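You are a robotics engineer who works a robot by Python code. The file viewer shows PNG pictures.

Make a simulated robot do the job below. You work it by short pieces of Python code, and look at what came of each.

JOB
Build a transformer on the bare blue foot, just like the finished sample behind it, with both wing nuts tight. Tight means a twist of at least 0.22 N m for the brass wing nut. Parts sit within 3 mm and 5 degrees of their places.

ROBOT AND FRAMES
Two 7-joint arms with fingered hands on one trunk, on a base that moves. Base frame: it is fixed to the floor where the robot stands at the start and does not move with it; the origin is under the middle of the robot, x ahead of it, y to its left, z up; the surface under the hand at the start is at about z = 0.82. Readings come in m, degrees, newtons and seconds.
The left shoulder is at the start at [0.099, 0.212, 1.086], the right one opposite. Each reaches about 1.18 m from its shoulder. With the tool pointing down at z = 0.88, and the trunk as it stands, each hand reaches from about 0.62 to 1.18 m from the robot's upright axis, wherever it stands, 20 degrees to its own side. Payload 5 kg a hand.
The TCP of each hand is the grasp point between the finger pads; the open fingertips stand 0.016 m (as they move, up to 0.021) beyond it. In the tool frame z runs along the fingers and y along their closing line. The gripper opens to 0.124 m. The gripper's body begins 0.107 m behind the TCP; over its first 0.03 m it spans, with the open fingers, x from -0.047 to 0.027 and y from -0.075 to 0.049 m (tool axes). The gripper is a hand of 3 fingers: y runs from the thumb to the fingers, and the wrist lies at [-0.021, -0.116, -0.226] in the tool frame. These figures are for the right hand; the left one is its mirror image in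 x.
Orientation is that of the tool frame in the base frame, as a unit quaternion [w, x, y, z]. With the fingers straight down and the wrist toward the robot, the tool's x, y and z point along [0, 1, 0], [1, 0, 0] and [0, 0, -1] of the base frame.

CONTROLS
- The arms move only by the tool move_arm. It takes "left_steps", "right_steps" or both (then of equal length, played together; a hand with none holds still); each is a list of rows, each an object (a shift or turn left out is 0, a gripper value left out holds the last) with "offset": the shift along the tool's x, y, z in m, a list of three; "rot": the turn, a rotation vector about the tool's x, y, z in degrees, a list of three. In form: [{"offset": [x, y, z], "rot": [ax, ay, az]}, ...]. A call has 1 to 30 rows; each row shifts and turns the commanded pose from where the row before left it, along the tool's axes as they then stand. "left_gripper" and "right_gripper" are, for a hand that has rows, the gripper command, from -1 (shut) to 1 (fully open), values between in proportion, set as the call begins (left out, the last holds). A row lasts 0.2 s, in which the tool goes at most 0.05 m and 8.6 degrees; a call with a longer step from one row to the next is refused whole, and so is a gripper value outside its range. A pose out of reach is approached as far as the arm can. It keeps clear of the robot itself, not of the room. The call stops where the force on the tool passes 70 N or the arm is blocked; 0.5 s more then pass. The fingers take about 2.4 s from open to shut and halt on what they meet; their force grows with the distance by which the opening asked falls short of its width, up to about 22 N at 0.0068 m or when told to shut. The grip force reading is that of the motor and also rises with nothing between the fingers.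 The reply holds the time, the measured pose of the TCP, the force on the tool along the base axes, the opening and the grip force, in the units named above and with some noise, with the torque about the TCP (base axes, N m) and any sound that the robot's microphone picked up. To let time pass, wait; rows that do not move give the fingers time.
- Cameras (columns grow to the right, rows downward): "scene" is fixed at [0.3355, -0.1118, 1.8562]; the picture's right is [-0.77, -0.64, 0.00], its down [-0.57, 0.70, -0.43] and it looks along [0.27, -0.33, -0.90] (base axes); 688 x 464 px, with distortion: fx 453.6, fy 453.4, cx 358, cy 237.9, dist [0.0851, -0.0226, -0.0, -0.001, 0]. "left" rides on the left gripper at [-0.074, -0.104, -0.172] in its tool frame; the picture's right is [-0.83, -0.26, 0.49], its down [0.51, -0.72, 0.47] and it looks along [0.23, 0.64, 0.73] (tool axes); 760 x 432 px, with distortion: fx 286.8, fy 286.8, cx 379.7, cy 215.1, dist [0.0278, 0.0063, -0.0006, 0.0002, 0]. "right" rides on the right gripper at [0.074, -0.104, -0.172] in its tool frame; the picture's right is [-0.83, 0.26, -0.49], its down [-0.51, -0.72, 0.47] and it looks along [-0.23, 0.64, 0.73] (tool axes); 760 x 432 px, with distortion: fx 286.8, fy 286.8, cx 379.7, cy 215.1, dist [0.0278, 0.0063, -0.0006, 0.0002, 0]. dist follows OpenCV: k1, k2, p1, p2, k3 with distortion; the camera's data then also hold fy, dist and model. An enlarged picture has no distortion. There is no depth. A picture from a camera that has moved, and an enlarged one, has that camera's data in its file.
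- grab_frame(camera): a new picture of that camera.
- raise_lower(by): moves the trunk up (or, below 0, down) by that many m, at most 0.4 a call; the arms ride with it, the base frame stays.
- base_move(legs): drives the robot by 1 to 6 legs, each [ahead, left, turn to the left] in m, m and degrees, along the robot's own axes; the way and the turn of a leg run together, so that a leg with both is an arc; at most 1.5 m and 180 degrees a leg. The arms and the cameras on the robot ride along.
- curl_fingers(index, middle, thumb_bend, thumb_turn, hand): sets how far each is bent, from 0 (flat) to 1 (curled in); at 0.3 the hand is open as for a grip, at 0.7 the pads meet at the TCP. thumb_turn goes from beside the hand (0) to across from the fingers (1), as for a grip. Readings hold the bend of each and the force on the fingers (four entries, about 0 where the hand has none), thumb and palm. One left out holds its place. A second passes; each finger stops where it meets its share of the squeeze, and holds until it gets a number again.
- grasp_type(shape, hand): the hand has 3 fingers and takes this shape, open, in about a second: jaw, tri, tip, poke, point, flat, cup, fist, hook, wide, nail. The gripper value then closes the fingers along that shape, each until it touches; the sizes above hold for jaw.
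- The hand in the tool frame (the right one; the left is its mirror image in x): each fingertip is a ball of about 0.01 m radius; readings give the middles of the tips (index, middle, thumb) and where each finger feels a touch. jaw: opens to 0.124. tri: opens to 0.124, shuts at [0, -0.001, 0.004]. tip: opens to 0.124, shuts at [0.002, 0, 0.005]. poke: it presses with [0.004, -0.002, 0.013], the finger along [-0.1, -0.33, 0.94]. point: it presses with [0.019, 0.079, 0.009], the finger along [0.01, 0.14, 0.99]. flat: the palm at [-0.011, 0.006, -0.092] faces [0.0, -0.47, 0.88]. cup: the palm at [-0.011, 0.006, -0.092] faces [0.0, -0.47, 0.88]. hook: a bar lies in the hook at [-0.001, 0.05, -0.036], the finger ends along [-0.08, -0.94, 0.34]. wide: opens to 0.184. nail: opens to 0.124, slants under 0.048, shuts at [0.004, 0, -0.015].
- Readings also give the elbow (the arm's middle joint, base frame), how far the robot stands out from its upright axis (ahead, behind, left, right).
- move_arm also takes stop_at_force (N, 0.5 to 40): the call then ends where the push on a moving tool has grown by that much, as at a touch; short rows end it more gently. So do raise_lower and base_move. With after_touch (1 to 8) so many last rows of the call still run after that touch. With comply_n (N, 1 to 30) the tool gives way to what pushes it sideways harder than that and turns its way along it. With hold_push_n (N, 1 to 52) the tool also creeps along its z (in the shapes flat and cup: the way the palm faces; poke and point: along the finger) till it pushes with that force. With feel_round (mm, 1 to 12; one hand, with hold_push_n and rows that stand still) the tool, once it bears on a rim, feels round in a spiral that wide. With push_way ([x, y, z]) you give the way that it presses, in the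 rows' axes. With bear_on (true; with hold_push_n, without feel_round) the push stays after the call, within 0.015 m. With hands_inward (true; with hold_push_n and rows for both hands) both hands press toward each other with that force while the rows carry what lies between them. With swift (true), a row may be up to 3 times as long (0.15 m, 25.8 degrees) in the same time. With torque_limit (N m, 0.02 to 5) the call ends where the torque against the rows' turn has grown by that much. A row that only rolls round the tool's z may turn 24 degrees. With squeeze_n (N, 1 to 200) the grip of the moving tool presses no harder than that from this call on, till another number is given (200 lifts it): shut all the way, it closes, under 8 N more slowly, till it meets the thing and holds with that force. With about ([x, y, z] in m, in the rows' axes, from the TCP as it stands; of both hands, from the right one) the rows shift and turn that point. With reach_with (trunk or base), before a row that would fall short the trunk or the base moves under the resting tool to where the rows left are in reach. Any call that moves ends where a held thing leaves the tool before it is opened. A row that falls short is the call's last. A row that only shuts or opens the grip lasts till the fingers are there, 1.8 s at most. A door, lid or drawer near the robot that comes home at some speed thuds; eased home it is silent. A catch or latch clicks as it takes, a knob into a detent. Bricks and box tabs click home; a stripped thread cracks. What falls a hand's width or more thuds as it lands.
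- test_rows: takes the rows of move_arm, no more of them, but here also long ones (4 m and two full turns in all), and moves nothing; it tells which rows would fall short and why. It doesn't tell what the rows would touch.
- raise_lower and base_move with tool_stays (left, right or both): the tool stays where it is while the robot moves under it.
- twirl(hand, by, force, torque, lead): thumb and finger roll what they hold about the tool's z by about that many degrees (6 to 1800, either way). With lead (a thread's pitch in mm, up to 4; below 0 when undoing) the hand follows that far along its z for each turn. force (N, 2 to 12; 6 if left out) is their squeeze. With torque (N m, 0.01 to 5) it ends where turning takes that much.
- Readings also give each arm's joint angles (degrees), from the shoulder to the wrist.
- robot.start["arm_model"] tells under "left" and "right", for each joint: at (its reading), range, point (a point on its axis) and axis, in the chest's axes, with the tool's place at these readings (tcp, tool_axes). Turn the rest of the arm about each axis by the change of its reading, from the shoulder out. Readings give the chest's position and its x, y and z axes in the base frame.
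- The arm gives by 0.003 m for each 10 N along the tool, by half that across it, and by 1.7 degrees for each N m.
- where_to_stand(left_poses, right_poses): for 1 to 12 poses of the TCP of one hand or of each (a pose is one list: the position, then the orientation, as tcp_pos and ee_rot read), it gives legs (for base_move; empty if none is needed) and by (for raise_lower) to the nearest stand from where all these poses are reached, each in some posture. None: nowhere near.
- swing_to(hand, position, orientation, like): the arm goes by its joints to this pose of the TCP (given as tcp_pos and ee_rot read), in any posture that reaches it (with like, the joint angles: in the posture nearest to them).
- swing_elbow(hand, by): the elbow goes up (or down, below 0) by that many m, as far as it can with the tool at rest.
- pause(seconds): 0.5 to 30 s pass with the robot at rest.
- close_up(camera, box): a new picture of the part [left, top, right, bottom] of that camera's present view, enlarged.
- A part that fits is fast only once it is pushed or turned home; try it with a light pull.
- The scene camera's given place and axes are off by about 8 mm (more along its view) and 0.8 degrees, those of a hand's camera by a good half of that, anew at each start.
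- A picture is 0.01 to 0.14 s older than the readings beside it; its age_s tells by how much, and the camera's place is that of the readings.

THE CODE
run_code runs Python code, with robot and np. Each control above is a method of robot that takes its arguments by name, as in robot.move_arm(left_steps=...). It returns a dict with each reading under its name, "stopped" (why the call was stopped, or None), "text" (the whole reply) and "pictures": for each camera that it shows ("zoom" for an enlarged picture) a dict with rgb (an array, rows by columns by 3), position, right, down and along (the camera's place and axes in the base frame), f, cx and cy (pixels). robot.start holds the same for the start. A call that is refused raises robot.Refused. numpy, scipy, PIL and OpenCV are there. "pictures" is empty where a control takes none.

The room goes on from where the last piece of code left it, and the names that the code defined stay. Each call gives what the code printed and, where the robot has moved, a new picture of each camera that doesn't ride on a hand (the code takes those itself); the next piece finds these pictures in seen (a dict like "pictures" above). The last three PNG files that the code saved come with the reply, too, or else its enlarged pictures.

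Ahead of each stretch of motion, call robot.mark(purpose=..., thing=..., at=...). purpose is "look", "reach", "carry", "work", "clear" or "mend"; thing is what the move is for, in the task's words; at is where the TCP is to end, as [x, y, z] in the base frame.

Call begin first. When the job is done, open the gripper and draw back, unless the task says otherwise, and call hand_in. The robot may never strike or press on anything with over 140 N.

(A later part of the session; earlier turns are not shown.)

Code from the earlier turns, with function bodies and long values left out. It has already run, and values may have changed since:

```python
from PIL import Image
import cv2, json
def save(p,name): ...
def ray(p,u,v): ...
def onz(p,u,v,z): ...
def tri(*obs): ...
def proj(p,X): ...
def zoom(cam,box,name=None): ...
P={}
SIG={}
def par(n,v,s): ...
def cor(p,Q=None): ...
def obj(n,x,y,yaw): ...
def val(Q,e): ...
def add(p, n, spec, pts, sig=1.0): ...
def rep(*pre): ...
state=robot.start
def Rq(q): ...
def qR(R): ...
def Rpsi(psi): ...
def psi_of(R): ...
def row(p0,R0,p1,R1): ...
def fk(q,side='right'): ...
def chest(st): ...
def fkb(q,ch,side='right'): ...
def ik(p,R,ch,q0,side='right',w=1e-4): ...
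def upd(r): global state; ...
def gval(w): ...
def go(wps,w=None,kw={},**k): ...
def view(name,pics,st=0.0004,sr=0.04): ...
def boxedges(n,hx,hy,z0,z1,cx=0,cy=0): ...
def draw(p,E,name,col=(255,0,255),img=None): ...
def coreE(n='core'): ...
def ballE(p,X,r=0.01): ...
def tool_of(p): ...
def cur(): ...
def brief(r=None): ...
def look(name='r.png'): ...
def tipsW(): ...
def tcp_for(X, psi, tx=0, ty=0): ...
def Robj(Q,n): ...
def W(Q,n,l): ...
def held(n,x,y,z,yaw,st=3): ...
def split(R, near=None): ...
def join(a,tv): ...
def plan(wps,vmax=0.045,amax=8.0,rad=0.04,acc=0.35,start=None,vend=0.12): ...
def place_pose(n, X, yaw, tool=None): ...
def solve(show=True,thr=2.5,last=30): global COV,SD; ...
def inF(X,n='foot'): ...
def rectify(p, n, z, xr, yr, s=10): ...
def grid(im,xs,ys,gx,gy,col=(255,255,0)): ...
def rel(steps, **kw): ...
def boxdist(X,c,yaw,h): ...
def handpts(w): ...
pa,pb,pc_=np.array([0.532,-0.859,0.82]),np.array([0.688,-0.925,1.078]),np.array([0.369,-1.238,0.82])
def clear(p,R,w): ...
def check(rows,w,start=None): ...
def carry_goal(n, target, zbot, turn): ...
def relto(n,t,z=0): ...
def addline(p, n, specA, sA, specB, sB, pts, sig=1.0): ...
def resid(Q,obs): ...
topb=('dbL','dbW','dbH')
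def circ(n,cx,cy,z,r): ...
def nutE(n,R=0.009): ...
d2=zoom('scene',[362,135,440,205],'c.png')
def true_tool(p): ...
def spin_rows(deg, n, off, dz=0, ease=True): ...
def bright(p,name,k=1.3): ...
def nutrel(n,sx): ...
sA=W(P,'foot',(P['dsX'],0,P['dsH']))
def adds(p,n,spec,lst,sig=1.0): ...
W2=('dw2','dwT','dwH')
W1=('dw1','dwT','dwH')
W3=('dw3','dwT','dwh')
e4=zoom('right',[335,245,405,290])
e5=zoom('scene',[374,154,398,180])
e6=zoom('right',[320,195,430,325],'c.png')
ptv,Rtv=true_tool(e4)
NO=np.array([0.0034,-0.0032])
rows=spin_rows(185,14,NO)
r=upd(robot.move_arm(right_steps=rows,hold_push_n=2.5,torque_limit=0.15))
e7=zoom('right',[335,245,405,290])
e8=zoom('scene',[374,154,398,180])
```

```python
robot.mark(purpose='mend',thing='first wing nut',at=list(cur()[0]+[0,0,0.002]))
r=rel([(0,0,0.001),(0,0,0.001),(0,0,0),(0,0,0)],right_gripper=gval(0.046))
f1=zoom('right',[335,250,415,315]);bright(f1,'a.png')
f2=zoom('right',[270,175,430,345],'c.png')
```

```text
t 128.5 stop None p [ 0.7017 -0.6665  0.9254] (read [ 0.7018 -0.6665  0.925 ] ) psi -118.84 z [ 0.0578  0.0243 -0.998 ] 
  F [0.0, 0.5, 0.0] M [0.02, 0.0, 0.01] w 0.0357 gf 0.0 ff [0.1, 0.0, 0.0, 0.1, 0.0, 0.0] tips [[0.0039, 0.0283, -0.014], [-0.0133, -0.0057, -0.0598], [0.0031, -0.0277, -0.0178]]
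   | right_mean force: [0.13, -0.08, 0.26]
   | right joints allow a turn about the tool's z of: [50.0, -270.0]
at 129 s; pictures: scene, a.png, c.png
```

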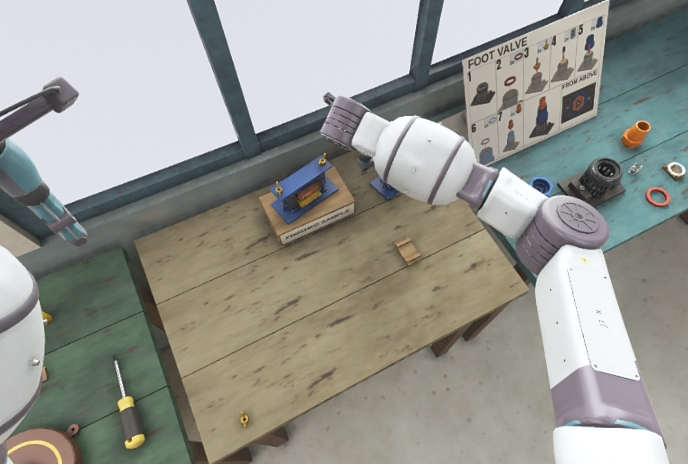

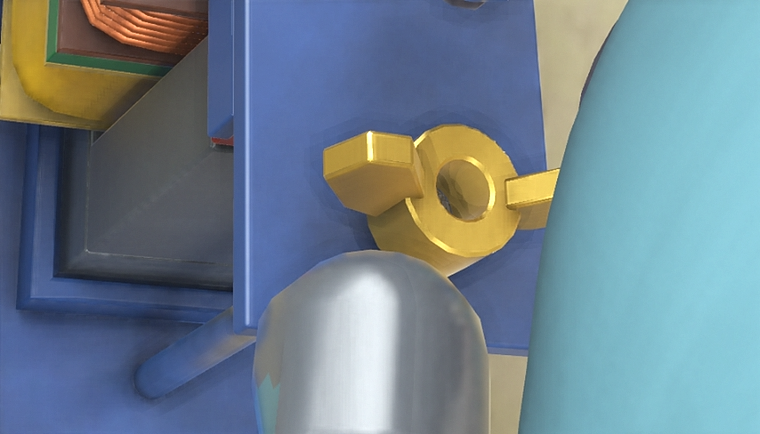

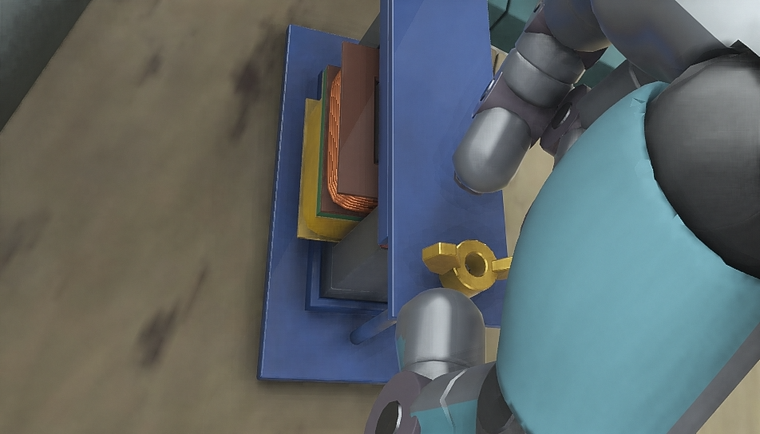

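```python
view('v25',[f1,f2],0.0015,0.06)
add(f2,'foot',('dfL','dfW','dfT'),[(290,25),(259,376)])
add(f1,'foot',('dpL','dpW','dpH'),[(32,297)],2)
add(f1,'Bs',topb,[(246,327)],2)
add(f1,'Bs',('dbL','dbW','dbH-dbT'),[(234,330)],3)
add(f1,'Bs',('dlL','dbW',0),[(208,137)],3)
addline(f1,'Bs',topb,(1,1),topb,(-1,1),[(534,0),(547,165)],2)
addline(f1,'Bs',topb,(1,-1),topb,(-1,-1),[(246,2)],2)
addline(f1,'Bs',topb,(1,-1),topb,(1,1),[(527,352)],2)
def nut_on(n,sx,yaw,z=0.096):
    s=W(P,'foot',(sx*P['dsX'],0,0));held(n,s[0],s[1],P['tz']+z,yaw,3);SIG[n+'_x']=SIG[n+'_y']=0.0004
c=cor(f1);a_=onz(c,390,148,0.9345);print(a_,np.degrees(np.arctan2(*(a_-sA)[[1,0]])))
nut_on('n1',1,np.degrees(np.arctan2(*(a_-sA)[[1,0]])))
add(f1,'n1',(0,0,'dnH'),[(466,189)],2)
adds(f1,'n1',W2,[((1,1),(370,162)),((1,-1),(370,131))],3)
adds(f1,'n1',W1,[((1,-1),(412,136)),((1,1),(411,166))],3)
adds(f1,'n1',W3,[((1,-1),(325,149)),((1,1),(324,178))],4)
solve(last=18,thr=2);rep('v25');nutrel('n1',1)
draw(f1,nutE('n1',0.007),'a.png');
```

```text
[ 0.7072 -0.667   0.9345] -11.042043661599287
rms 0.7571075727301154 last 0.5871860421529409
 off right foot ('dfL', 'dfW', 'dfT') [259. 376.] [1.537  1.3187]
v25_t0=0.1(0.6) v25_r0=0.01(0.06) v25_t1=0.5(0.5) v25_r1=0.00(0.06) v25_t2=-0.4(0.7) v25_r2=0.02(0.06)
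bottom-stud [ 0.0242  0.0126 -2.2977] top-stud [0.1323 0.0523 7.5565] axis [0.011  0.004  0.9999] yaw -8.760765246633575
at 129 s; pictures: a.png
```

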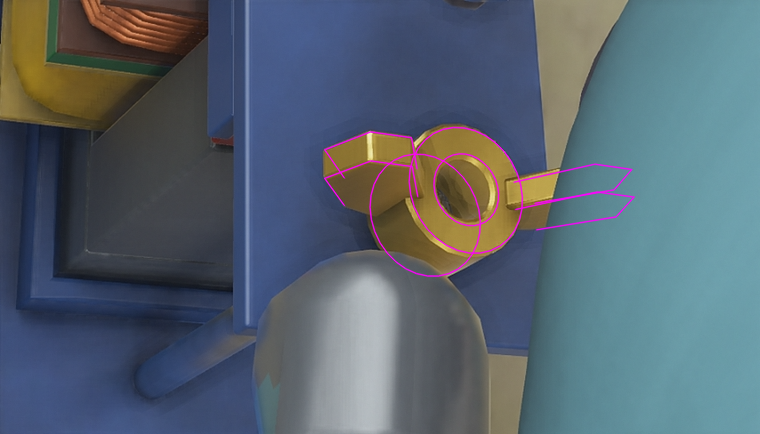

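```python
RHO=0.0185
def az(a): return np.array([np.cos(np.radians(a)),np.sin(np.radians(a)),0])
psiS=5;IDX=np.array([0.001,0.0525])
th0=np.degrees(P['n1_a'])+90
tip0=sA+RHO*az(th0)
pt=tcp_for([tip0[0],tip0[1],0.958],psiS,*IDX);print(pt,th0)
p0,R0_=cur()
wps=[(p0+[0,0,0.036],-112),(pt+[0,0,0.005],psiS-10),(pt,psiS)]
print(check(plan(wps,rad=0.02),0.09))
robot.mark(purpose='reach',thing='first wing nut',at=list(pt-[0,0,0.026]))
r=go(wps,rad=0.02,vmax=0.025,w=0.085,amax=8.3,acc=0.5);print(r['right_joint angles'])
f3=zoom('right',[320,175,440,295],'a.png')
f4=zoom('scene',[366,145,406,185],'b.png')
```

```text
[ 0.6445 -0.6516  0.958 ] 81.23923475336642
{'box': 0.06, 'smp': 0.035, 'wall': 0.1, 'poster': 0.161}
18 rows
t 132.5 stop None p [ 0.6467 -0.6513  0.9577] (read [ 0.6467 -0.6511  0.9589] ) psi 4.97 z [ 0.0027 -0.0068 -1.    ] 
  F [0.6, 0.5, 0.3] M [-0.02, -0.01, 0.02] w 0.0851 gf 0.0 ff [0.0, 0.0, 0.0, 0.1, 0.0, 0.0] tips [[0.0007, 0.0513, 0.0047], [-0.0129, -0.0054, -0.0572], [0.0, -0.0524, 0.003]]
   | right joints allow a turn about the tool's z of: [170.0, -160.0]
[64.2, 89.4, -53.3, 95.3, 87.1, -41.0, 1.6]
at 132 s; pictures: scene, a.png, b.png
```

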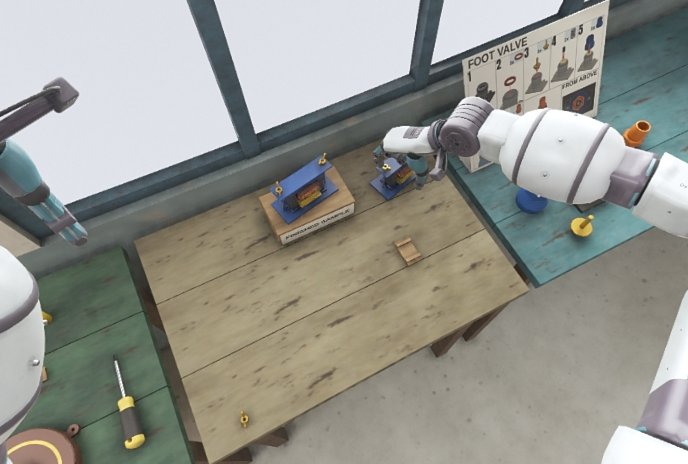

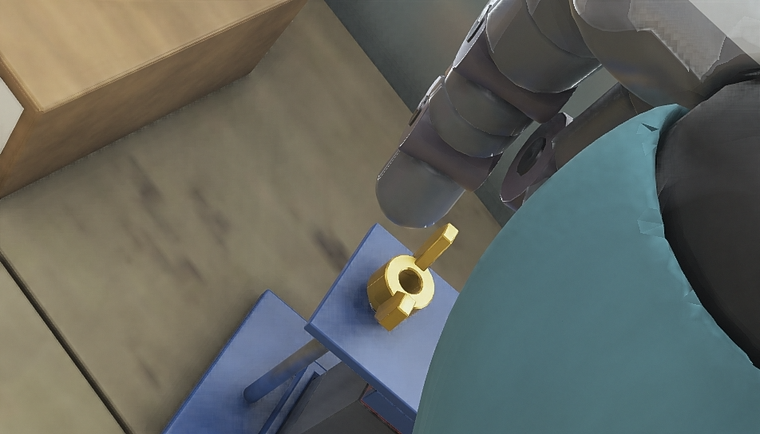

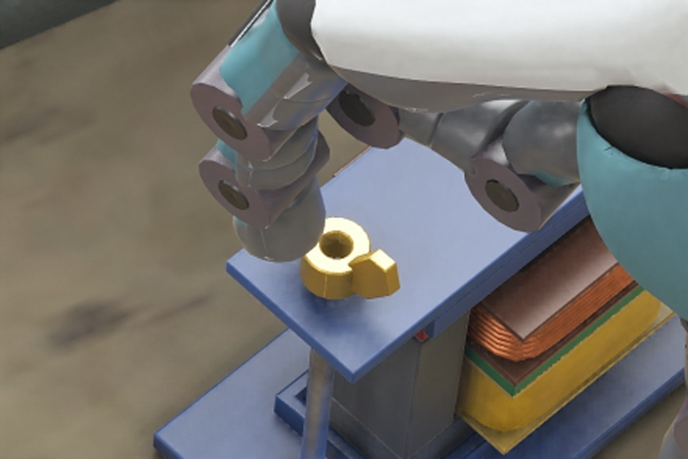

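```python
def armclear(st=None):
    st=state if st is None else st
    p,R,pts=fkb(st['right_joint angles'],chest(st));el,wr=pts[3],pts[5]
    X=np.array([el+(wr-el)*t for t in np.linspace(0,1,12)]+[pts[1]+(el-pts[1])*t for t in np.linspace(0,1,8)])
    PP2=np.array([pa+(pb-pa)*s+(pc_-pa)*t for s in np.linspace(0,1,14) for t in np.linspace(0,1,21)])
    print('elbow',el,'wrist',wr,'arm axis to poster',np.linalg.norm(X[:,None]-PP2[None],axis=2).min(),'fk tcp',p)
armclear()
view('v26',[f3],0.0015,0.06)
add(f3,'Bs',topb,[(377,223),(310,323)])
add(f3,'foot',('dfL','dfW','dfT'),[(268,289)])
add(f3,'n1',(0,0,'dnH'),[(410,281)])
add(f4,'n1',(0,0,'dnH'),[(336,244)])
add(f4,'Bs',topb,[(227,261),(353,375)],1.5)
adds(f3,'n1',W2,[((1,1),(449,223)),((1,-1),(459,230))],2)
solve(last=9,thr=2);rep('v26');nutrel('n1',1)
ptv,Rtv=true_tool(f3);p0,R0_=cur();print(ptv,p0)
T=ptv+Rtv.apply([0.0007,0.0517,0.0047]);print('tip-stud',(T-sA)*1000)
draw(f3,nutE('n1',0.007)+ballE(f3,T,0.009),'a.png');draw(f4,nutE('n1',0.007)+ballE(f4,T,0.009),'b.png');
```

```text
elbow [ 0.0977 -0.6903  1.2746] wrist [ 0.531  -0.6816  1.183 ] arm axis to poster 0.30502972955583707 fk tcp [ 0.6454 -0.6515  0.9578]
rms 0.7543842025979708 last 0.4612240526873481
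v26_t0=-1.0(0.8) v26_r0=-0.01(0.06) v26_t1=-0.5(0.5) v26_r1=0.02(0.06) v26_t2=-0.2(1.0) v26_r2=-0.01(0.06)
bottom-stud [-0.0406 -0.0689 -2.4098] top-stud [ 0.052  -0.0269  7.4351] axis [0.0094 0.0043 0.9999] yaw -8.559861626435216
[ 0.6456 -0.6518  0.9575] [ 0.6467 -0.6513  0.9577]
tip-stud [ 3.2212 17.6824 35.0799]
at 132 s; pictures: a.png, b.png
```

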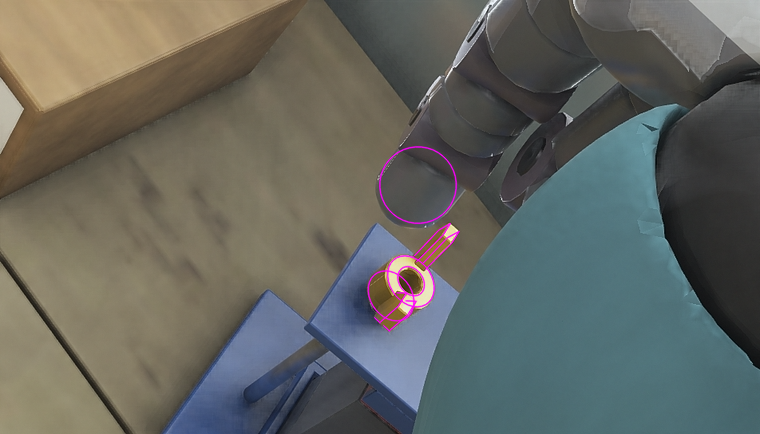

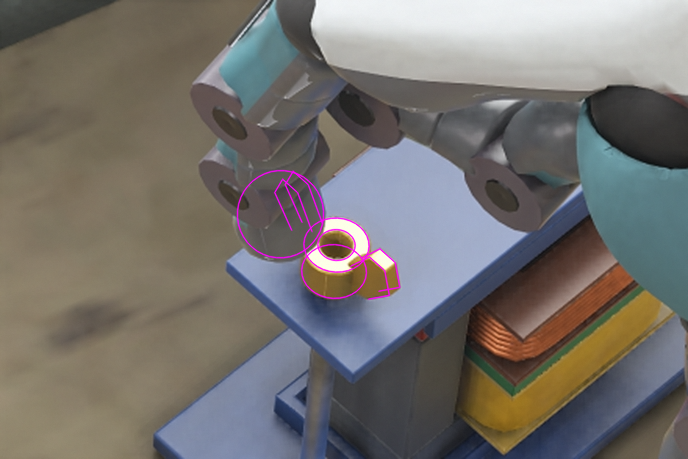

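```python
def circle_steps(r0,deg,rho=RHO,dz=0,step=22.5):
    # tip starts at r0 (xy from the stud's axis); clockwise from above
    th=np.degrees(np.arctan2(r0[1],r0[0]));rr=np.linalg.norm(r0[:2]);n=int(np.ceil(abs(deg)/step));prev=np.r_[r0[:2],0];out=[]
    for i in range(1,n+1):
        q=(rr+(rho-rr)*min(1,i/2))*az(th-deg*i/n);out.append(tuple(q-prev+[0,0,dz/n]));prev=q
    return out,prev
r0=(T-sA)
st,rend=circle_steps(r0,410,0.0188,-0.0005)
robot.mark(purpose='work',thing='first wing nut',at=list(cur()[0]+rend-np.r_[r0[:2],0.0255]))
r=rel([(0,0,-0.005)]*5+st,stop_at_force=3.5)
f5=zoom('right',[320,175,440,295],'a.png')
f6=zoom('scene',[366,145,406,185],'b.png')
print(rend)
```

```text
t 139.3 stop None p [ 0.6573 -0.6589  0.9321] (read [ 0.658 -0.659  0.931] ) psi 5.08 z [-0.0001 -0.0029 -1.    ] 
  F [-1.6, 1.8, -0.1] M [0.03, 0.01, 0.1] w 0.0846 gf 0.1 ff [2.1, 0.0, 0.1, 0.1, 0.0, 0.0] tips [[0.0002, 0.0526, 0.0055], [-0.0129, -0.0054, -0.0572], [0.0004, -0.0544, 0.0023]]
   | right_touch: [[-0.0086, 0.0531, 0.0052], -, -]
   | right joints allow a turn about the tool's z of: [170.0, -160.0]
[0.0163 0.0093 0.    ]
at 139 s; pictures: scene, a.png, b.png
```

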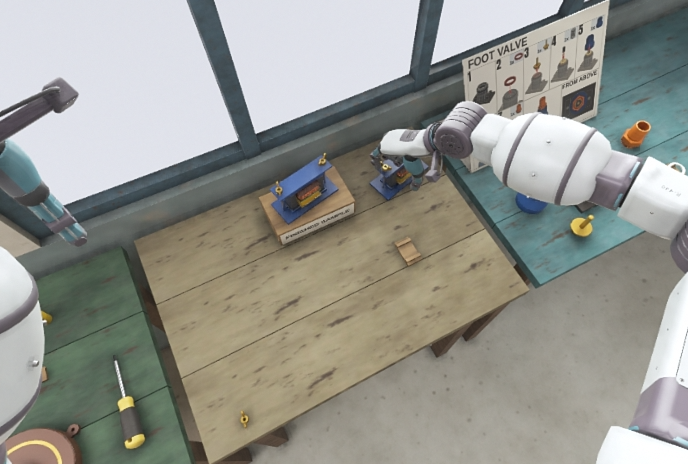

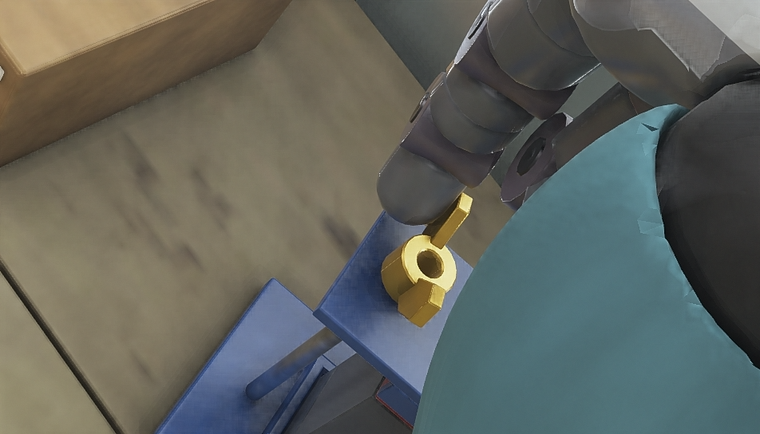

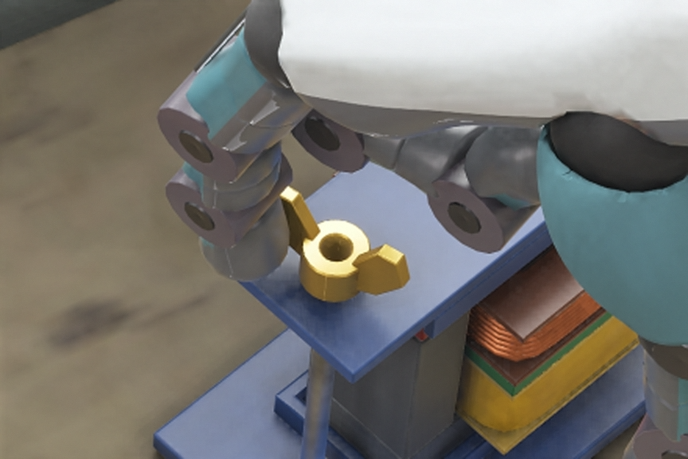

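```python
view('v27',[f5],0.0015,0.06)
add(f5,'Bs',topb,[(318,310)])
add(f5,'foot',('dfL','dfW','dfT'),[(274,278)])
add(f5,'foot',('dpL','dpW','dpH'),[(316,361)],2)
nut_on('n2',1,7,0.0947)
add(f5,'n2',(0,0,'dnH'),[(430,263)])
add(f6,'n2',(0,0,'dnH'),[(335,247)])
adds(f5,'n2',W2,[((1,1),(463,193)),((1,-1),(473,200))],2)
adds(f6,'n2',W2,[((1,1),(280,195)),((1,-1),(290,187)),((-1,1),(394,263)),((-1,-1),(405,255))],2)
solve(last=11,thr=2);rep('v27');nutrel('n2',1)
ptv,Rtv=true_tool(f5);p0,R0_=cur();print(ptv,p0)
T=ptv+Rtv.apply([0.0003,0.0521,0.0052]);print('tip-stud',(T-sA)*1000)
draw(f5,nutE('n2',0.007)+ballE(f5,T,0.0093),'a.png');draw(f6,nutE('n2',0.007)+ballE(f6,T,0.0093),'b.png');
```

```text
rms 0.7749105942623842 last 1.6008224068102546
 off right foot ('dpL', 'dpW', 'dpH') [316. 361.] [ 1.8705 -3.5989]
 off scene n2 ('dw2', 'dwT', 'dwH') [280. 195.] [-2.8488 -2.1227]
 off scene n2 ('dw2', 'dwT', 'dwH') [290. 187.] [-3.6969 -2.8804]
v27_t0=0.6(0.8) v27_r0=0.02(0.06) v27_t1=0.5(0.5) v27_r1=-0.00(0.06) v27_t2=-0.3(1.0) v27_r2=0.01(0.06)
bottom-stud [-0.1345  0.3396 -2.8485] top-stud [-0.1995  0.2754  7.0645] axis [-0.0066 -0.0065  1.    ] yaw 3.2091371925575323
[ 0.6579 -0.6583  0.9317] [ 0.6573 -0.6589  0.9321]
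tip-stud [15.9616 10.9457  8.6566]
at 139 s; pictures: a.png, b.png
```

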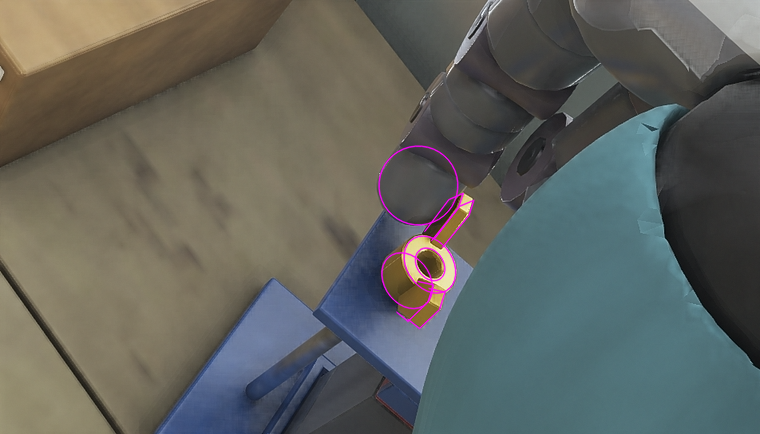

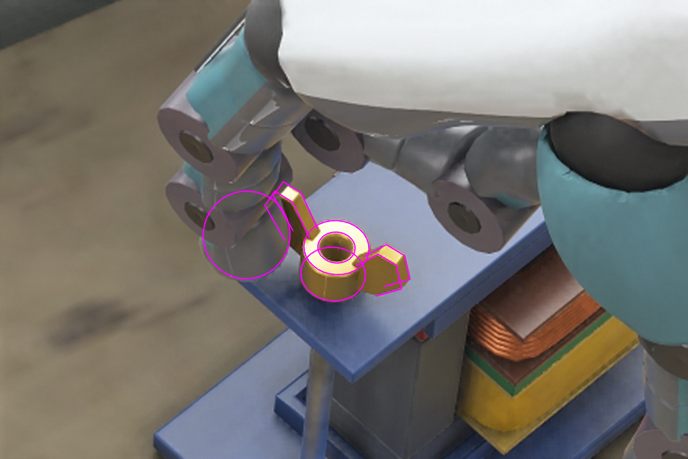

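```python
def hole_centre(p,uv,r=19):
    # middle of the dark bore inside the bright top ring
    g=cv2.GaussianBlur(p['rgb'].astype(float).mean(2),(0,0),1.0);c=np.array(uv,float)
    for it in range(3):
        pts=[]
        for a in np.linspace(0,2*np.pi,48,endpoint=False):
            rr=np.linspace(0.45*r,1.25*r,60);x=c[0]+rr*np.cos(a);y=c[1]+rr*np.sin(a)
            v=cv2.remap(g.astype(np.float32),x[None].astype(np.float32),y[None].astype(np.float32),cv2.INTER_LINEAR)[0]
            d=np.gradient(v);k=np.argmax(d);pts.append((x[k],y[k]))
        e=cv2.fitEllipse(np.array(pts,np.float32));c=np.array(e[0])
    return c,e[1]
def nut_height(p,uv,sx):
    s=W(P,'foot',(sx*P['dsX'],0,0));c=cor(p);zs_=np.linspace(0.085,0.105,401)
    q=proj(c,s+np.outer(zs_+P['dnH'],[0,0,1]));d=np.linalg.norm(q-uv,axis=1);k=np.argmin(d);return round(zs_[k]*1000,2),round(d[k],1)
for p,uv in ((f4,(336,244)),(f6,(335,247))):
    c_,ax=hole_centre(p,uv);print(c_,ax,nut_height(p,c_,1))
c_,ax=hole_centre(e5,(333,218),28);print(c_,ax,nut_height(e5,c_,1))
print('bar top at stud',(W(P,'Bs',(P['dsX'],0,P['dbH']))[2]-P['tz'])*1000)
```

```text
[336.1358 244.6557] (28.29667091369629, 33.269866943359375) (np.float64(95.8), np.float64(0.0))
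[335.6892 247.1648] (27.953628540039062, 34.41525650024414) (np.float64(94.85), np.float64(0.2))
[333.3289 218.2366] (38.10087966918945, 47.283653259277344) (np.float64(96.35), np.float64(0.3))
bar top at stud 90.82990513753109
at 139 s; pictures: none, as the robot has not moved
```

```python
r0=np.array([0.0162,0.0098,0])
st,rend=circle_steps(r0,1080,0.0185,-0.0018,step=36)
robot.mark(purpose='work',thing='first wing nut',at=list(cur()[0]+rend-r0-[0,0,0.0018]))
r=rel(st,stop_at_force=6.5)
f7=zoom('right',[320,175,440,295],'a.png')
f8=zoom('scene',[366,145,406,185],'b.png')
c_,ax=hole_centre(f8,(334,255));print(c_,ax,nut_height(f8,c_,1),rend)
```

```text
t 153.6 stop None p [ 0.6582 -0.6578  0.9301] (read [ 0.6576 -0.6587  0.9301] ) psi 5.14 z [ 0.0028 -0.0042 -1.    ] 
  F [-1.4, 1.3, -0.4] M [0.04, 0.01, 0.09] w 0.0825 gf 0.0 ff [2.1, 0.0, 0.1, 0.0, 0.0, 0.1] tips [[0.0, 0.0513, 0.005], [-0.0129, -0.0054, -0.0572], [0.0004, -0.0544, 0.0023]]
   | right_touch: [[-0.0084, 0.0525, 0.0046], -, -]
   | right joints allow a turn about the tool's z of: [170.0, -160.0]
[334.3806 255.7509] (29.987064361572266, 33.74070739746094) (np.float64(91.65), np.float64(0.5)) [0.0158 0.0096 0.    ]
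at 154 s; pictures: scene, a.png, b.png
```

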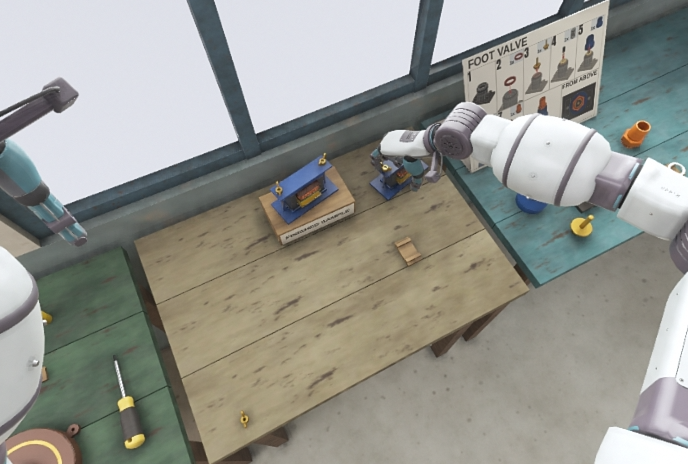

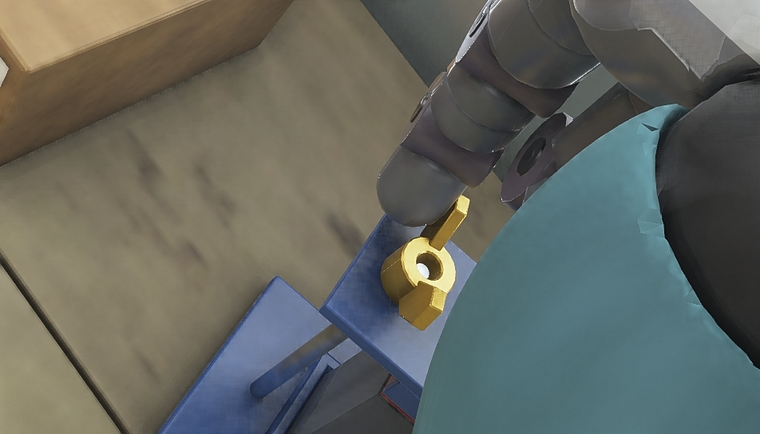

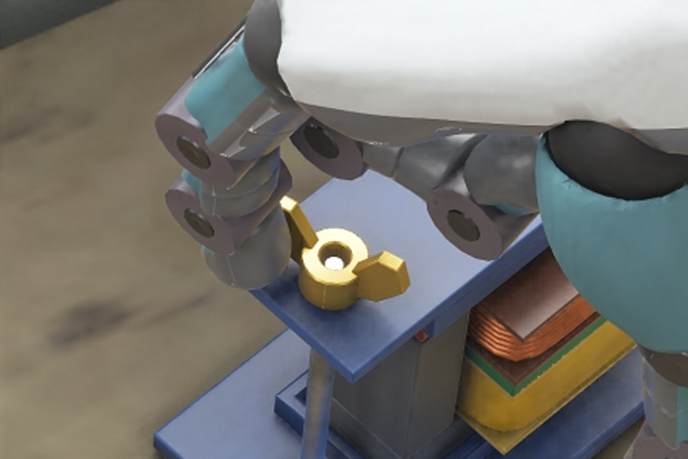

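```python
st,rend2=circle_steps(rend,360,0.0182,-0.0003,step=12)
pA0=cur()[0]-rend
r=rel(st,stop_at_force=5.2)
print('tip now',(cur()[0]-pA0)[:2]*1000)
f9=zoom('right',[320,175,440,295],'a.png')
f10=zoom('scene',[366,145,406,185],'b.png')
f11=zoom('scene',[362,135,440,205],'c.png')
```

```text
t 160.1 stop None p [ 0.6566 -0.6575  0.9296] (read [ 0.6554 -0.6586  0.9306] ) psi 5.23 z [-0.0026 -0.0028 -1.    ] 
  F [-2.0, 3.1, -0.1] M [0.02, 0.05, 0.18] w 0.0877 gf 0.0 ff [3.4, 0.0, 0.1, 0.0, 0.0, 0.1] tips [[-0.0003, 0.0533, 0.0055], [-0.0129, -0.0054, -0.0572], [0.0004, -0.0544, 0.0023]]
   | right_touch: [[-0.0069, 0.0541, 0.0051], -, -]
   | right joints allow a turn about the tool's z of: [170.0, -160.0]
tip now [14.2097  9.8948]
at 160 s; pictures: scene, a.png, b.png, c.png
```

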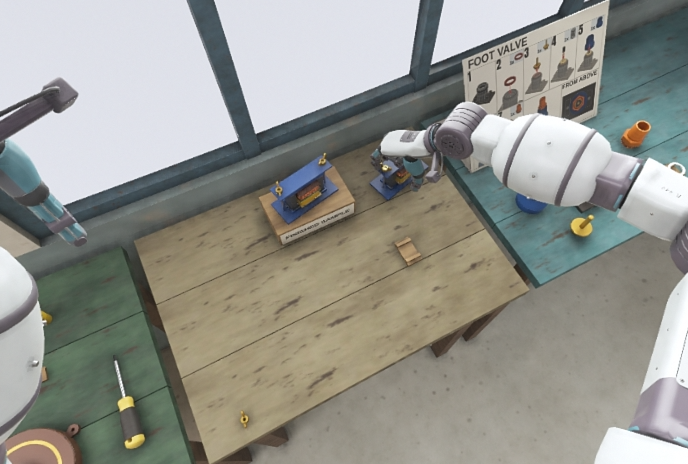

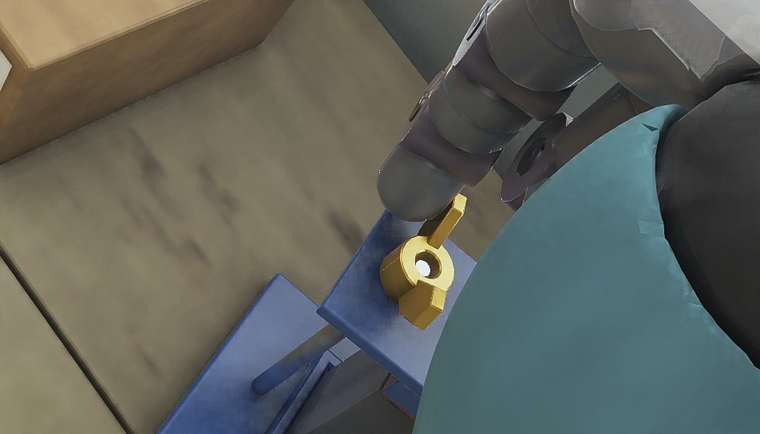

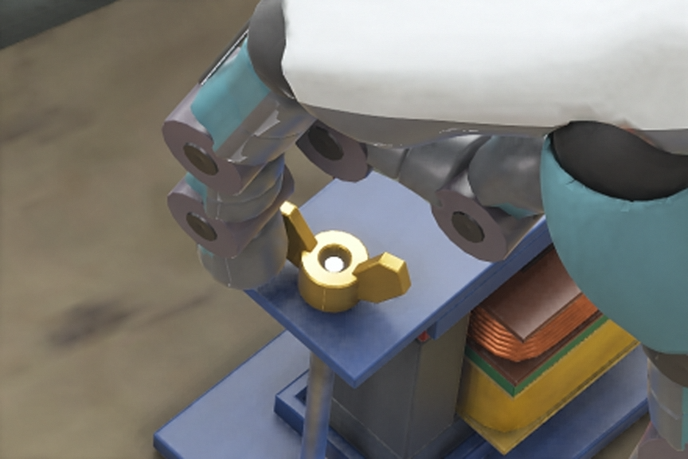

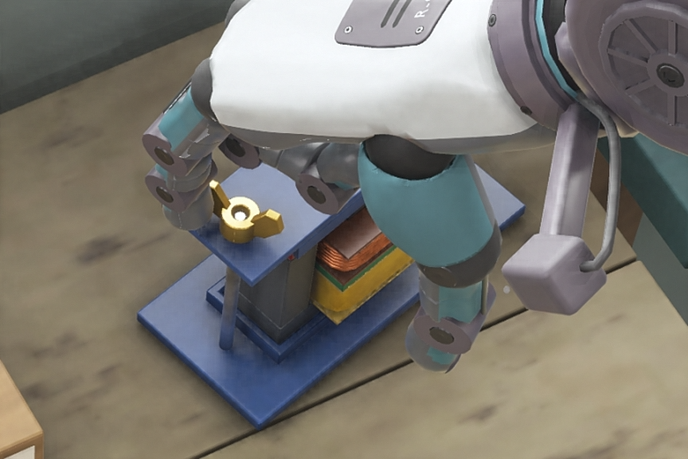

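```python
def sidebyside(ps,box,k=4,name='a.png'):
    ims=[cv2.resize(p['rgb'][box[1]:box[3],box[0]:box[2]],None,fx=k,fy=k,interpolation=cv2.INTER_CUBIC) for p in ps]
    Image.fromarray(np.concatenate(ims,1)).save(name)
sidebyside([f8,f10],(290,220,460,400),3,'a.png')
sidebyside([f7,f9],(260,200,430,400),3,'b.png')
sidebyside([d2,f11],(170,150,400,300),2,'c.png')
c_,ax=hole_centre(f10,(334,258));print(c_,ax,nut_height(f10,c_,1))
```

```text
[334.1845 258.4532] (29.755477905273438, 33.56964874267578) (np.float64(90.65), np.float64(0.4))
at 160 s; pictures: a.png, b.png, c.png
```

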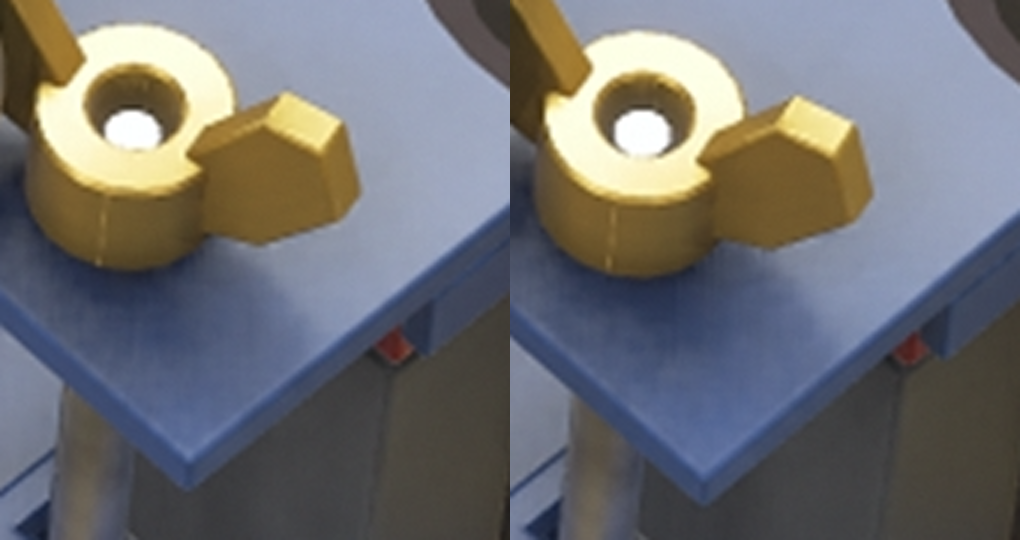

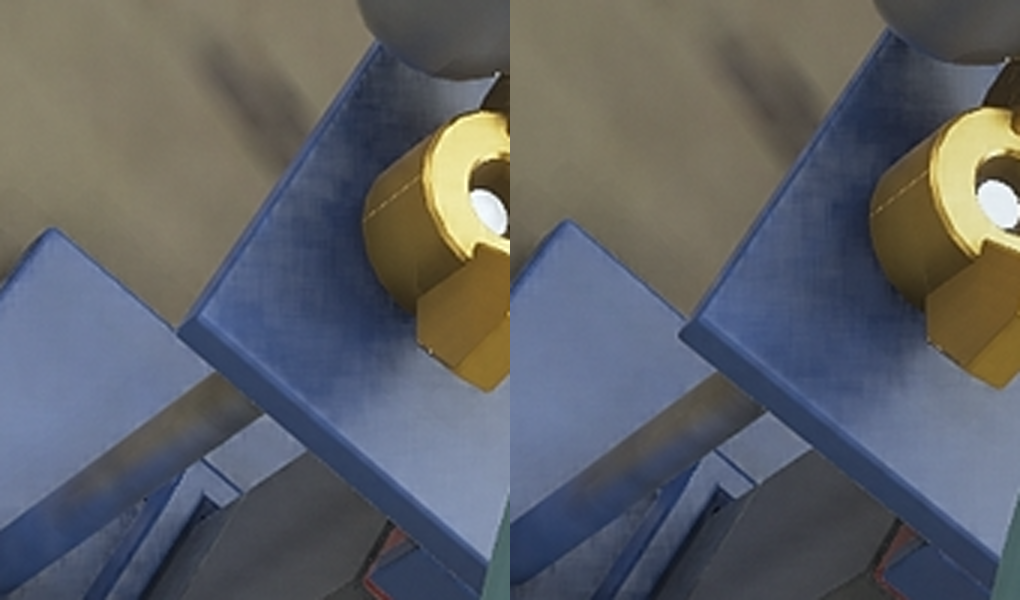

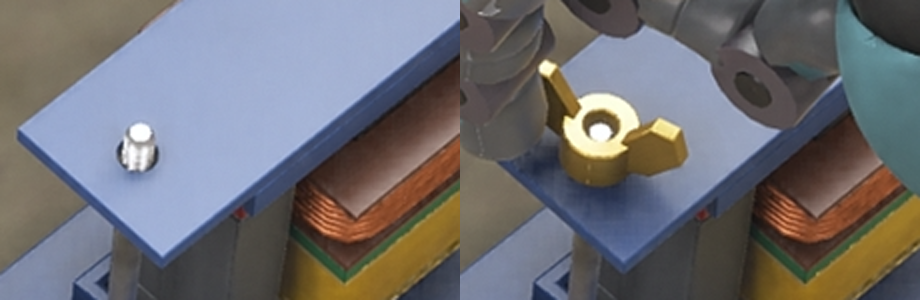

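```python
psiN=np.degrees(P['nutB_a'])+90;gN=tcp_for([P['nutB_x'],P['nutB_y'],0.8157],psiN,0.004,-0.001);print(gN,psiN)
p0,R0_=cur()
robot.mark(purpose='clear',thing='first wing nut',at=list(p0+[0,0,0.035]))
r=rel([(-0.0005,0.002,0.006),(0,0.001,0.018),(0,0,0.014)])
p0,R0_=cur()
wps=[((0.615,-0.52,0.985),15),(gN+[0.005,-0.05,0.10],psiN-5),(gN+[0,0,0.03],psiN)]
rows=plan(wps,rad=0.05,vmax=0.048);print(len(rows),check(rows,0.085),robot.test_rows(right_steps=rows)['text'][:200])
robot.mark(purpose='reach',thing='second wing nut',at=list(gN))
r=go(wps,rad=0.05,vmax=0.048,w=0.036);print(r['right_joint angles'],r['right_elbow'])
g1=zoom('right',[310,215,420,335],'a.png')
g2=zoom('scene',[362,130,445,205],'c.png')
g3=zoom('scene',[215,390,275,440],'b.png')
```

```text
[ 0.5684 -0.0342  0.8157] 58.63279935885596
t 161.3 stop None p [ 0.6574 -0.6567  0.9669] (read [ 0.6573 -0.6577  0.9675] ) psi 4.93 z [ 0.0028 -0.0035 -1.    ] 
  F [0.6, 0.1, 0.0] M [0.02, 0.01, 0.02] w 0.0839 gf 0.0 ff [0.0, 0.1, 0.1, 0.0, 0.0, 0.0] tips [[-0.0004, 0.0522, 0.0047], [-0.0129, -0.0054, -0.0572], [0.0004, -0.0544, 0.0023]]
   | right joints allow a turn about the tool's z of: [170.0, -160.0]
17 {'box': 0.083, 'smp': 0.046, 'wall': 0.182, 'poster': 0.229} every row is in reach
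right fingertips at the last pose, as now bent (base frame): [[0.595, 0.011, 0.843], [0.577, -0.045, 0.905], [0.54, -0.08, 0.845]]
17 rows
t 165.2 stop None p [ 0.5686 -0.0315  0.8486] (read [ 0.568  -0.0331  0.8497] ) psi 58.56 z [-0.0002  0.0018 -1.    ] 
  F [-0.1, 0.1, -0.4] M [0.0, -0.02, -0.01] w 0.0352 gf 0.0 ff [0.0, 0.0, 0.0, 0.0, 0.0, 0.1] tips [[0.0036, 0.0279, -0.0138], [-0.0121, -0.0038, -0.057], [0.0035, -0.0278, -0.016]]
   | right joints allow a turn about the tool's z of: [80.0, -200.0]
[63.4, 44.7, -59.9, 121.0, 53.4, -62.4, 6.5] [0.3078, -0.5254, 1.0196]
at 165 s; pictures: scene, a.png, c.png, b.png
```

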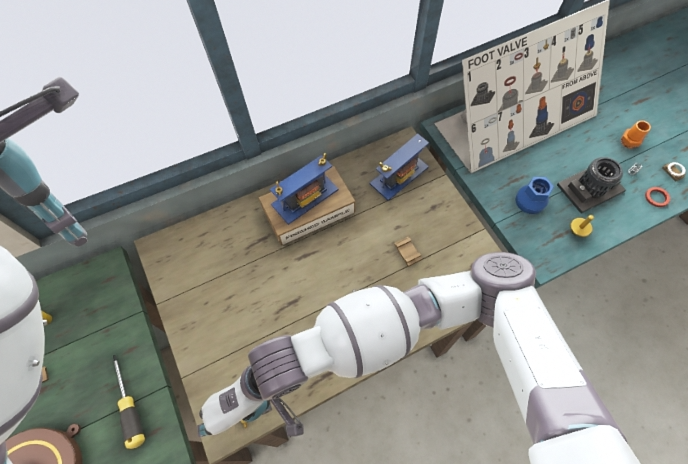

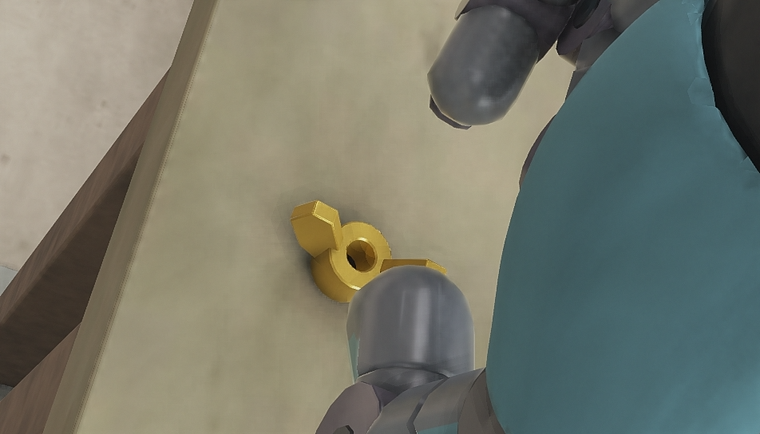

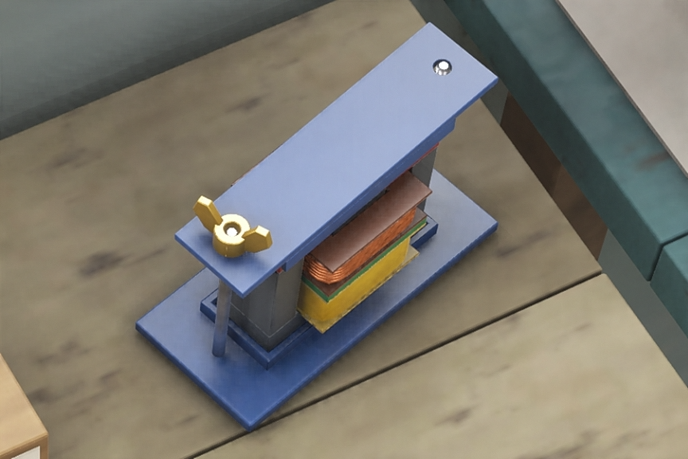

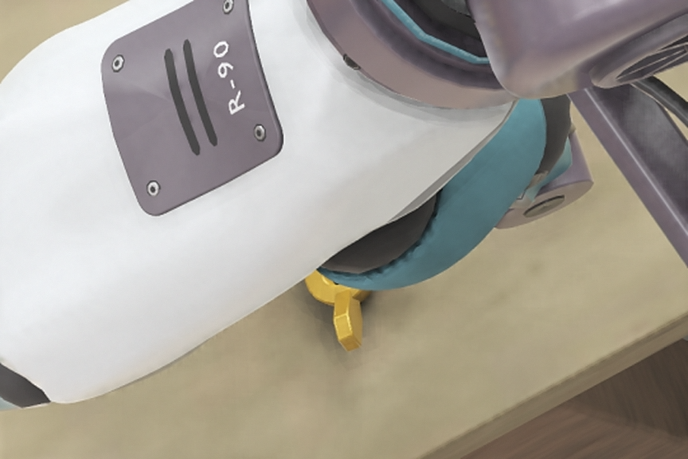

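```python
g4=zoom('scene',[405,132,433,156],'a.png')
held('Bt',P['Bs_x'],P['Bs_y'],0.9025,82.3,4);SIG['Bt_x']=SIG['Bt_y']=0.0007
add(g2,'Bt',topb,[(175,234),(429,22),(499,77),(243,294)])
add(g2,'Bt',('dsX',0,'dbH'),[(442,67)])
add(g2,'foot',('dfL','dfW','dfT'),[(136,324),(497,223),(251,426)])
add(g2,'foot',('dsX',0,'dsH'),[(443,66)])
solve(last=9,thr=1.5);rep('Bt','Bs','foot')
for n in ('Bs','Bt'):
    print(n,[inF(W(P,n,(x,0,P['dbH']))) for x in (0.062,0.048,-0.062)])
draw(g2,boxedges('Bs',P['dbL'],P['dbW'],P['dbH']-P['dbT'],P['dbH']),'b.png');
```

```text
rms 0.7723019148372317 last 0.5439851612126737
Bt_x=685.2(0.4) Bt_y=-725.9(0.6) Bt_a=82.73(0.22) Bt_z=83.3(1.1) Bt_r0=-3.52(0.36) Bt_r1=0.41(1.05)
Bs_x=685.6(0.3) Bs_y=-725.8(0.3) Bs_a=82.30(0.12) Bs_z=80.1(0.4) Bs_r0=-0.39(0.19) Bs_r1=0.16(0.32)
foot_x=685.7(0.3) foot_y=-725.8(0.3) foot_a=82.47(0.07)
Bs [array([62.0776, -0.0853, 90.8373]), array([48.078 , -0.0441, 90.9375]), array([-61.9187,   0.2801,  91.7249])]
Bt [array([62.3877,  0.8082, 90.6077]), array([48.4146,  0.7461, 91.472 ]), array([-61.3745,   0.2585,  98.263 ])]
at 165 s; pictures: a.png, b.png
```

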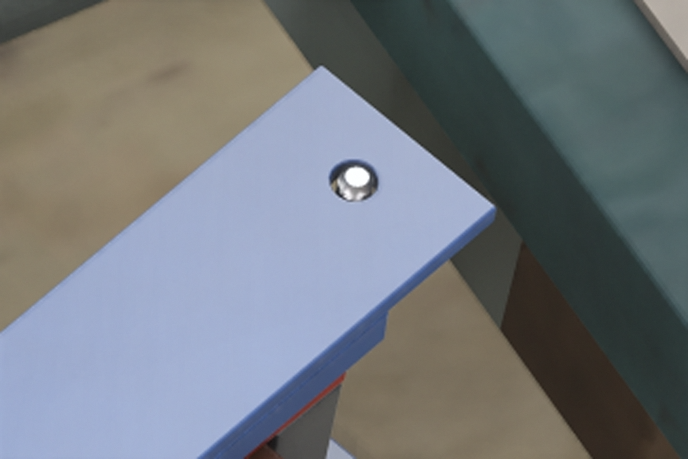

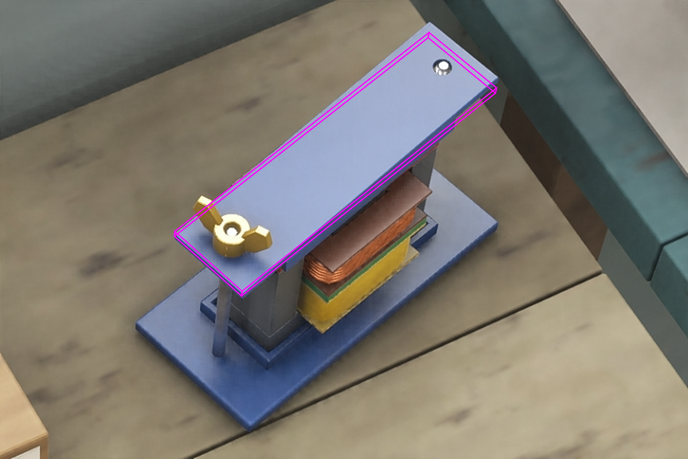

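```python
view('v28',[g1],0.001,0.06)
add(g1,'nutB',(0,0,'dnH'),[(361,255)],1.5)
nut_on('n3',1,4,0.0907)
add(g2,'n3',(0,0,'dnH'),[(231,229)])
adds(g2,'n3',W2,[((1,1),(195,201)),((1,-1),(201,195)),((-1,1),(265,235)),((-1,-1),(271,231))],2)
solve(last=6,thr=1.5);rep('v28','nutB');nutrel('n3',1)
sA=W(P,'foot',(P['dsX'],0,P['dsH']));sB=W(P,'foot',(-P['dsX'],0,P['dsH']))
IDX=np.array([0.0003,0.0521]);psiS=0
th0=np.degrees(P['n3_a'])+115
tip0=sA+0.0183*az(th0)
pt=tcp_for([tip0[0],tip0[1],0.955],psiS,*IDX);print(pt,th0)
p0,R0_=cur()
wps=[(p0+[0,-0.02,0.08],54),((0.61,-0.50,0.985),12),(pt+[0,0.01,0.02],psiS),(pt,psiS)]
rows=plan(wps,rad=0.05,vmax=0.048);print(len(rows),check(rows,0.085))
robot.mark(purpose='mend',thing='first wing nut',at=list(pt-[0,0,0.025]))
r=go(wps,rad=0.05,vmax=0.048,w=0.085)
g5=zoom('right',[320,175,440,295],'a.png')
g6=zoom('scene',[366,145,406,185],'b.png')
```

```text
rms 0.7707676622404122 last 0.5061380291912139
v28_t0=0.5(0.7) v28_r0=-0.01(0.06) v28_t1=-0.8(0.6) v28_r1=-0.01(0.06) v28_t2=0.1(0.9) v28_r2=-0.01(0.06)
nutB_x=564.2(0.6) nutB_y=-32.8(0.6) nutB_a=-31.34(0.42)
bottom-stud [ 0.1882  0.1091 -7.4558] top-stud [0.2585 0.0817 2.4299] axis [ 0.0071 -0.0028  1.    ] yaw 8.192525949561405
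[ 0.6317 -0.6494  0.955 ] 123.1925259495614
17 {'box': 0.086, 'smp': 0.057, 'wall': 0.196, 'poster': 0.219}
17 rows
t 169.6 stop None p [ 0.6328 -0.6514  0.953 ] (read [ 0.6311 -0.6507  0.954 ] ) psi 0.16 z [-0.0023 -0.003  -1.    ] 
  F [0.0, -0.7, -0.6] M [-0.02, 0.03, 0.01] w 0.0872 gf 0.1 ff [0.0, 0.0, 0.0, 0.0, 0.1, 0.0] tips [[-0.0001, 0.0516, 0.0053], [-0.0121, -0.0038, -0.057], [-0.0006, -0.0535, 0.0041]]
   | right joints allow a turn about the tool's z of: [160.0, -170.0]
at 170 s; pictures: scene, a.png, b.png
```

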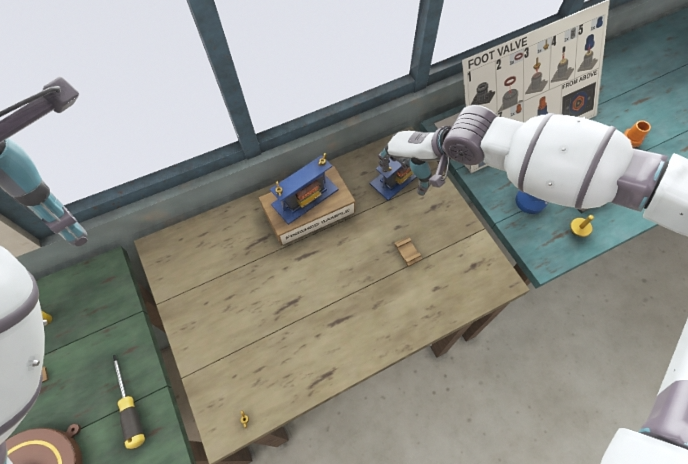

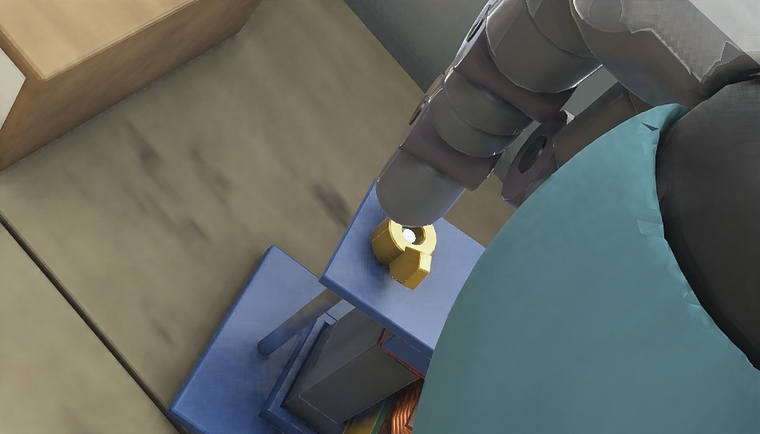

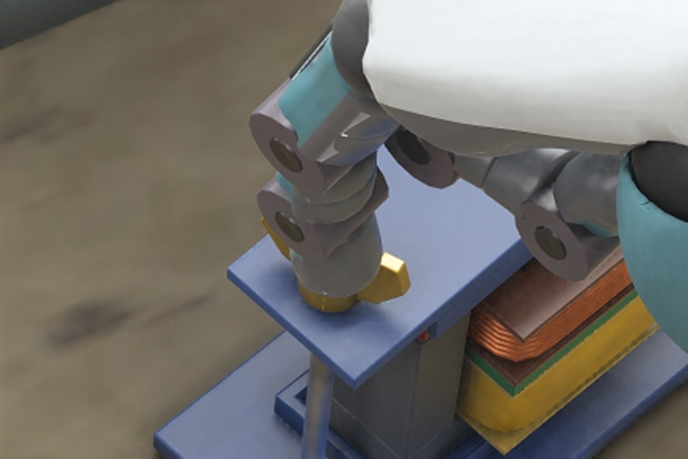

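```python
view('v29',[g5],0.0015,0.06)
add(g5,'Bt',topb,[(324,274)])
add(g5,'foot',('dfL','dfW','dfT'),[(273,244),(169,409)])
add(g5,'foot',('dpL','dpW','dpH'),[(265,409)],1.5)
solve(last=4,thr=1.5);rep('v29')
ptv,Rtv=true_tool(g5);p0,R0_=cur()
T=ptv+Rtv.apply([0.0002,0.0519,0.0052]);r0=T-sA;print('tip-stud',r0*1000)
draw(g5,nutE('n3',0.007)+ballE(g5,T,0.0093),'a.png');draw(g6,nutE('n3',0.007)+ballE(g6,T,0.0093),'b.png');
```

```text
rms 0.7694981557549683 last 0.42495939998849247
v29_t0=-0.1(0.7) v29_r0=-0.01(0.06) v29_t1=-0.1(0.5) v29_r1=0.00(0.06) v29_t2=-0.3(1.1) v29_r2=0.01(0.06)
tip-stud [-9.1671 13.2441 29.4097]
at 170 s; pictures: a.png, b.png
```

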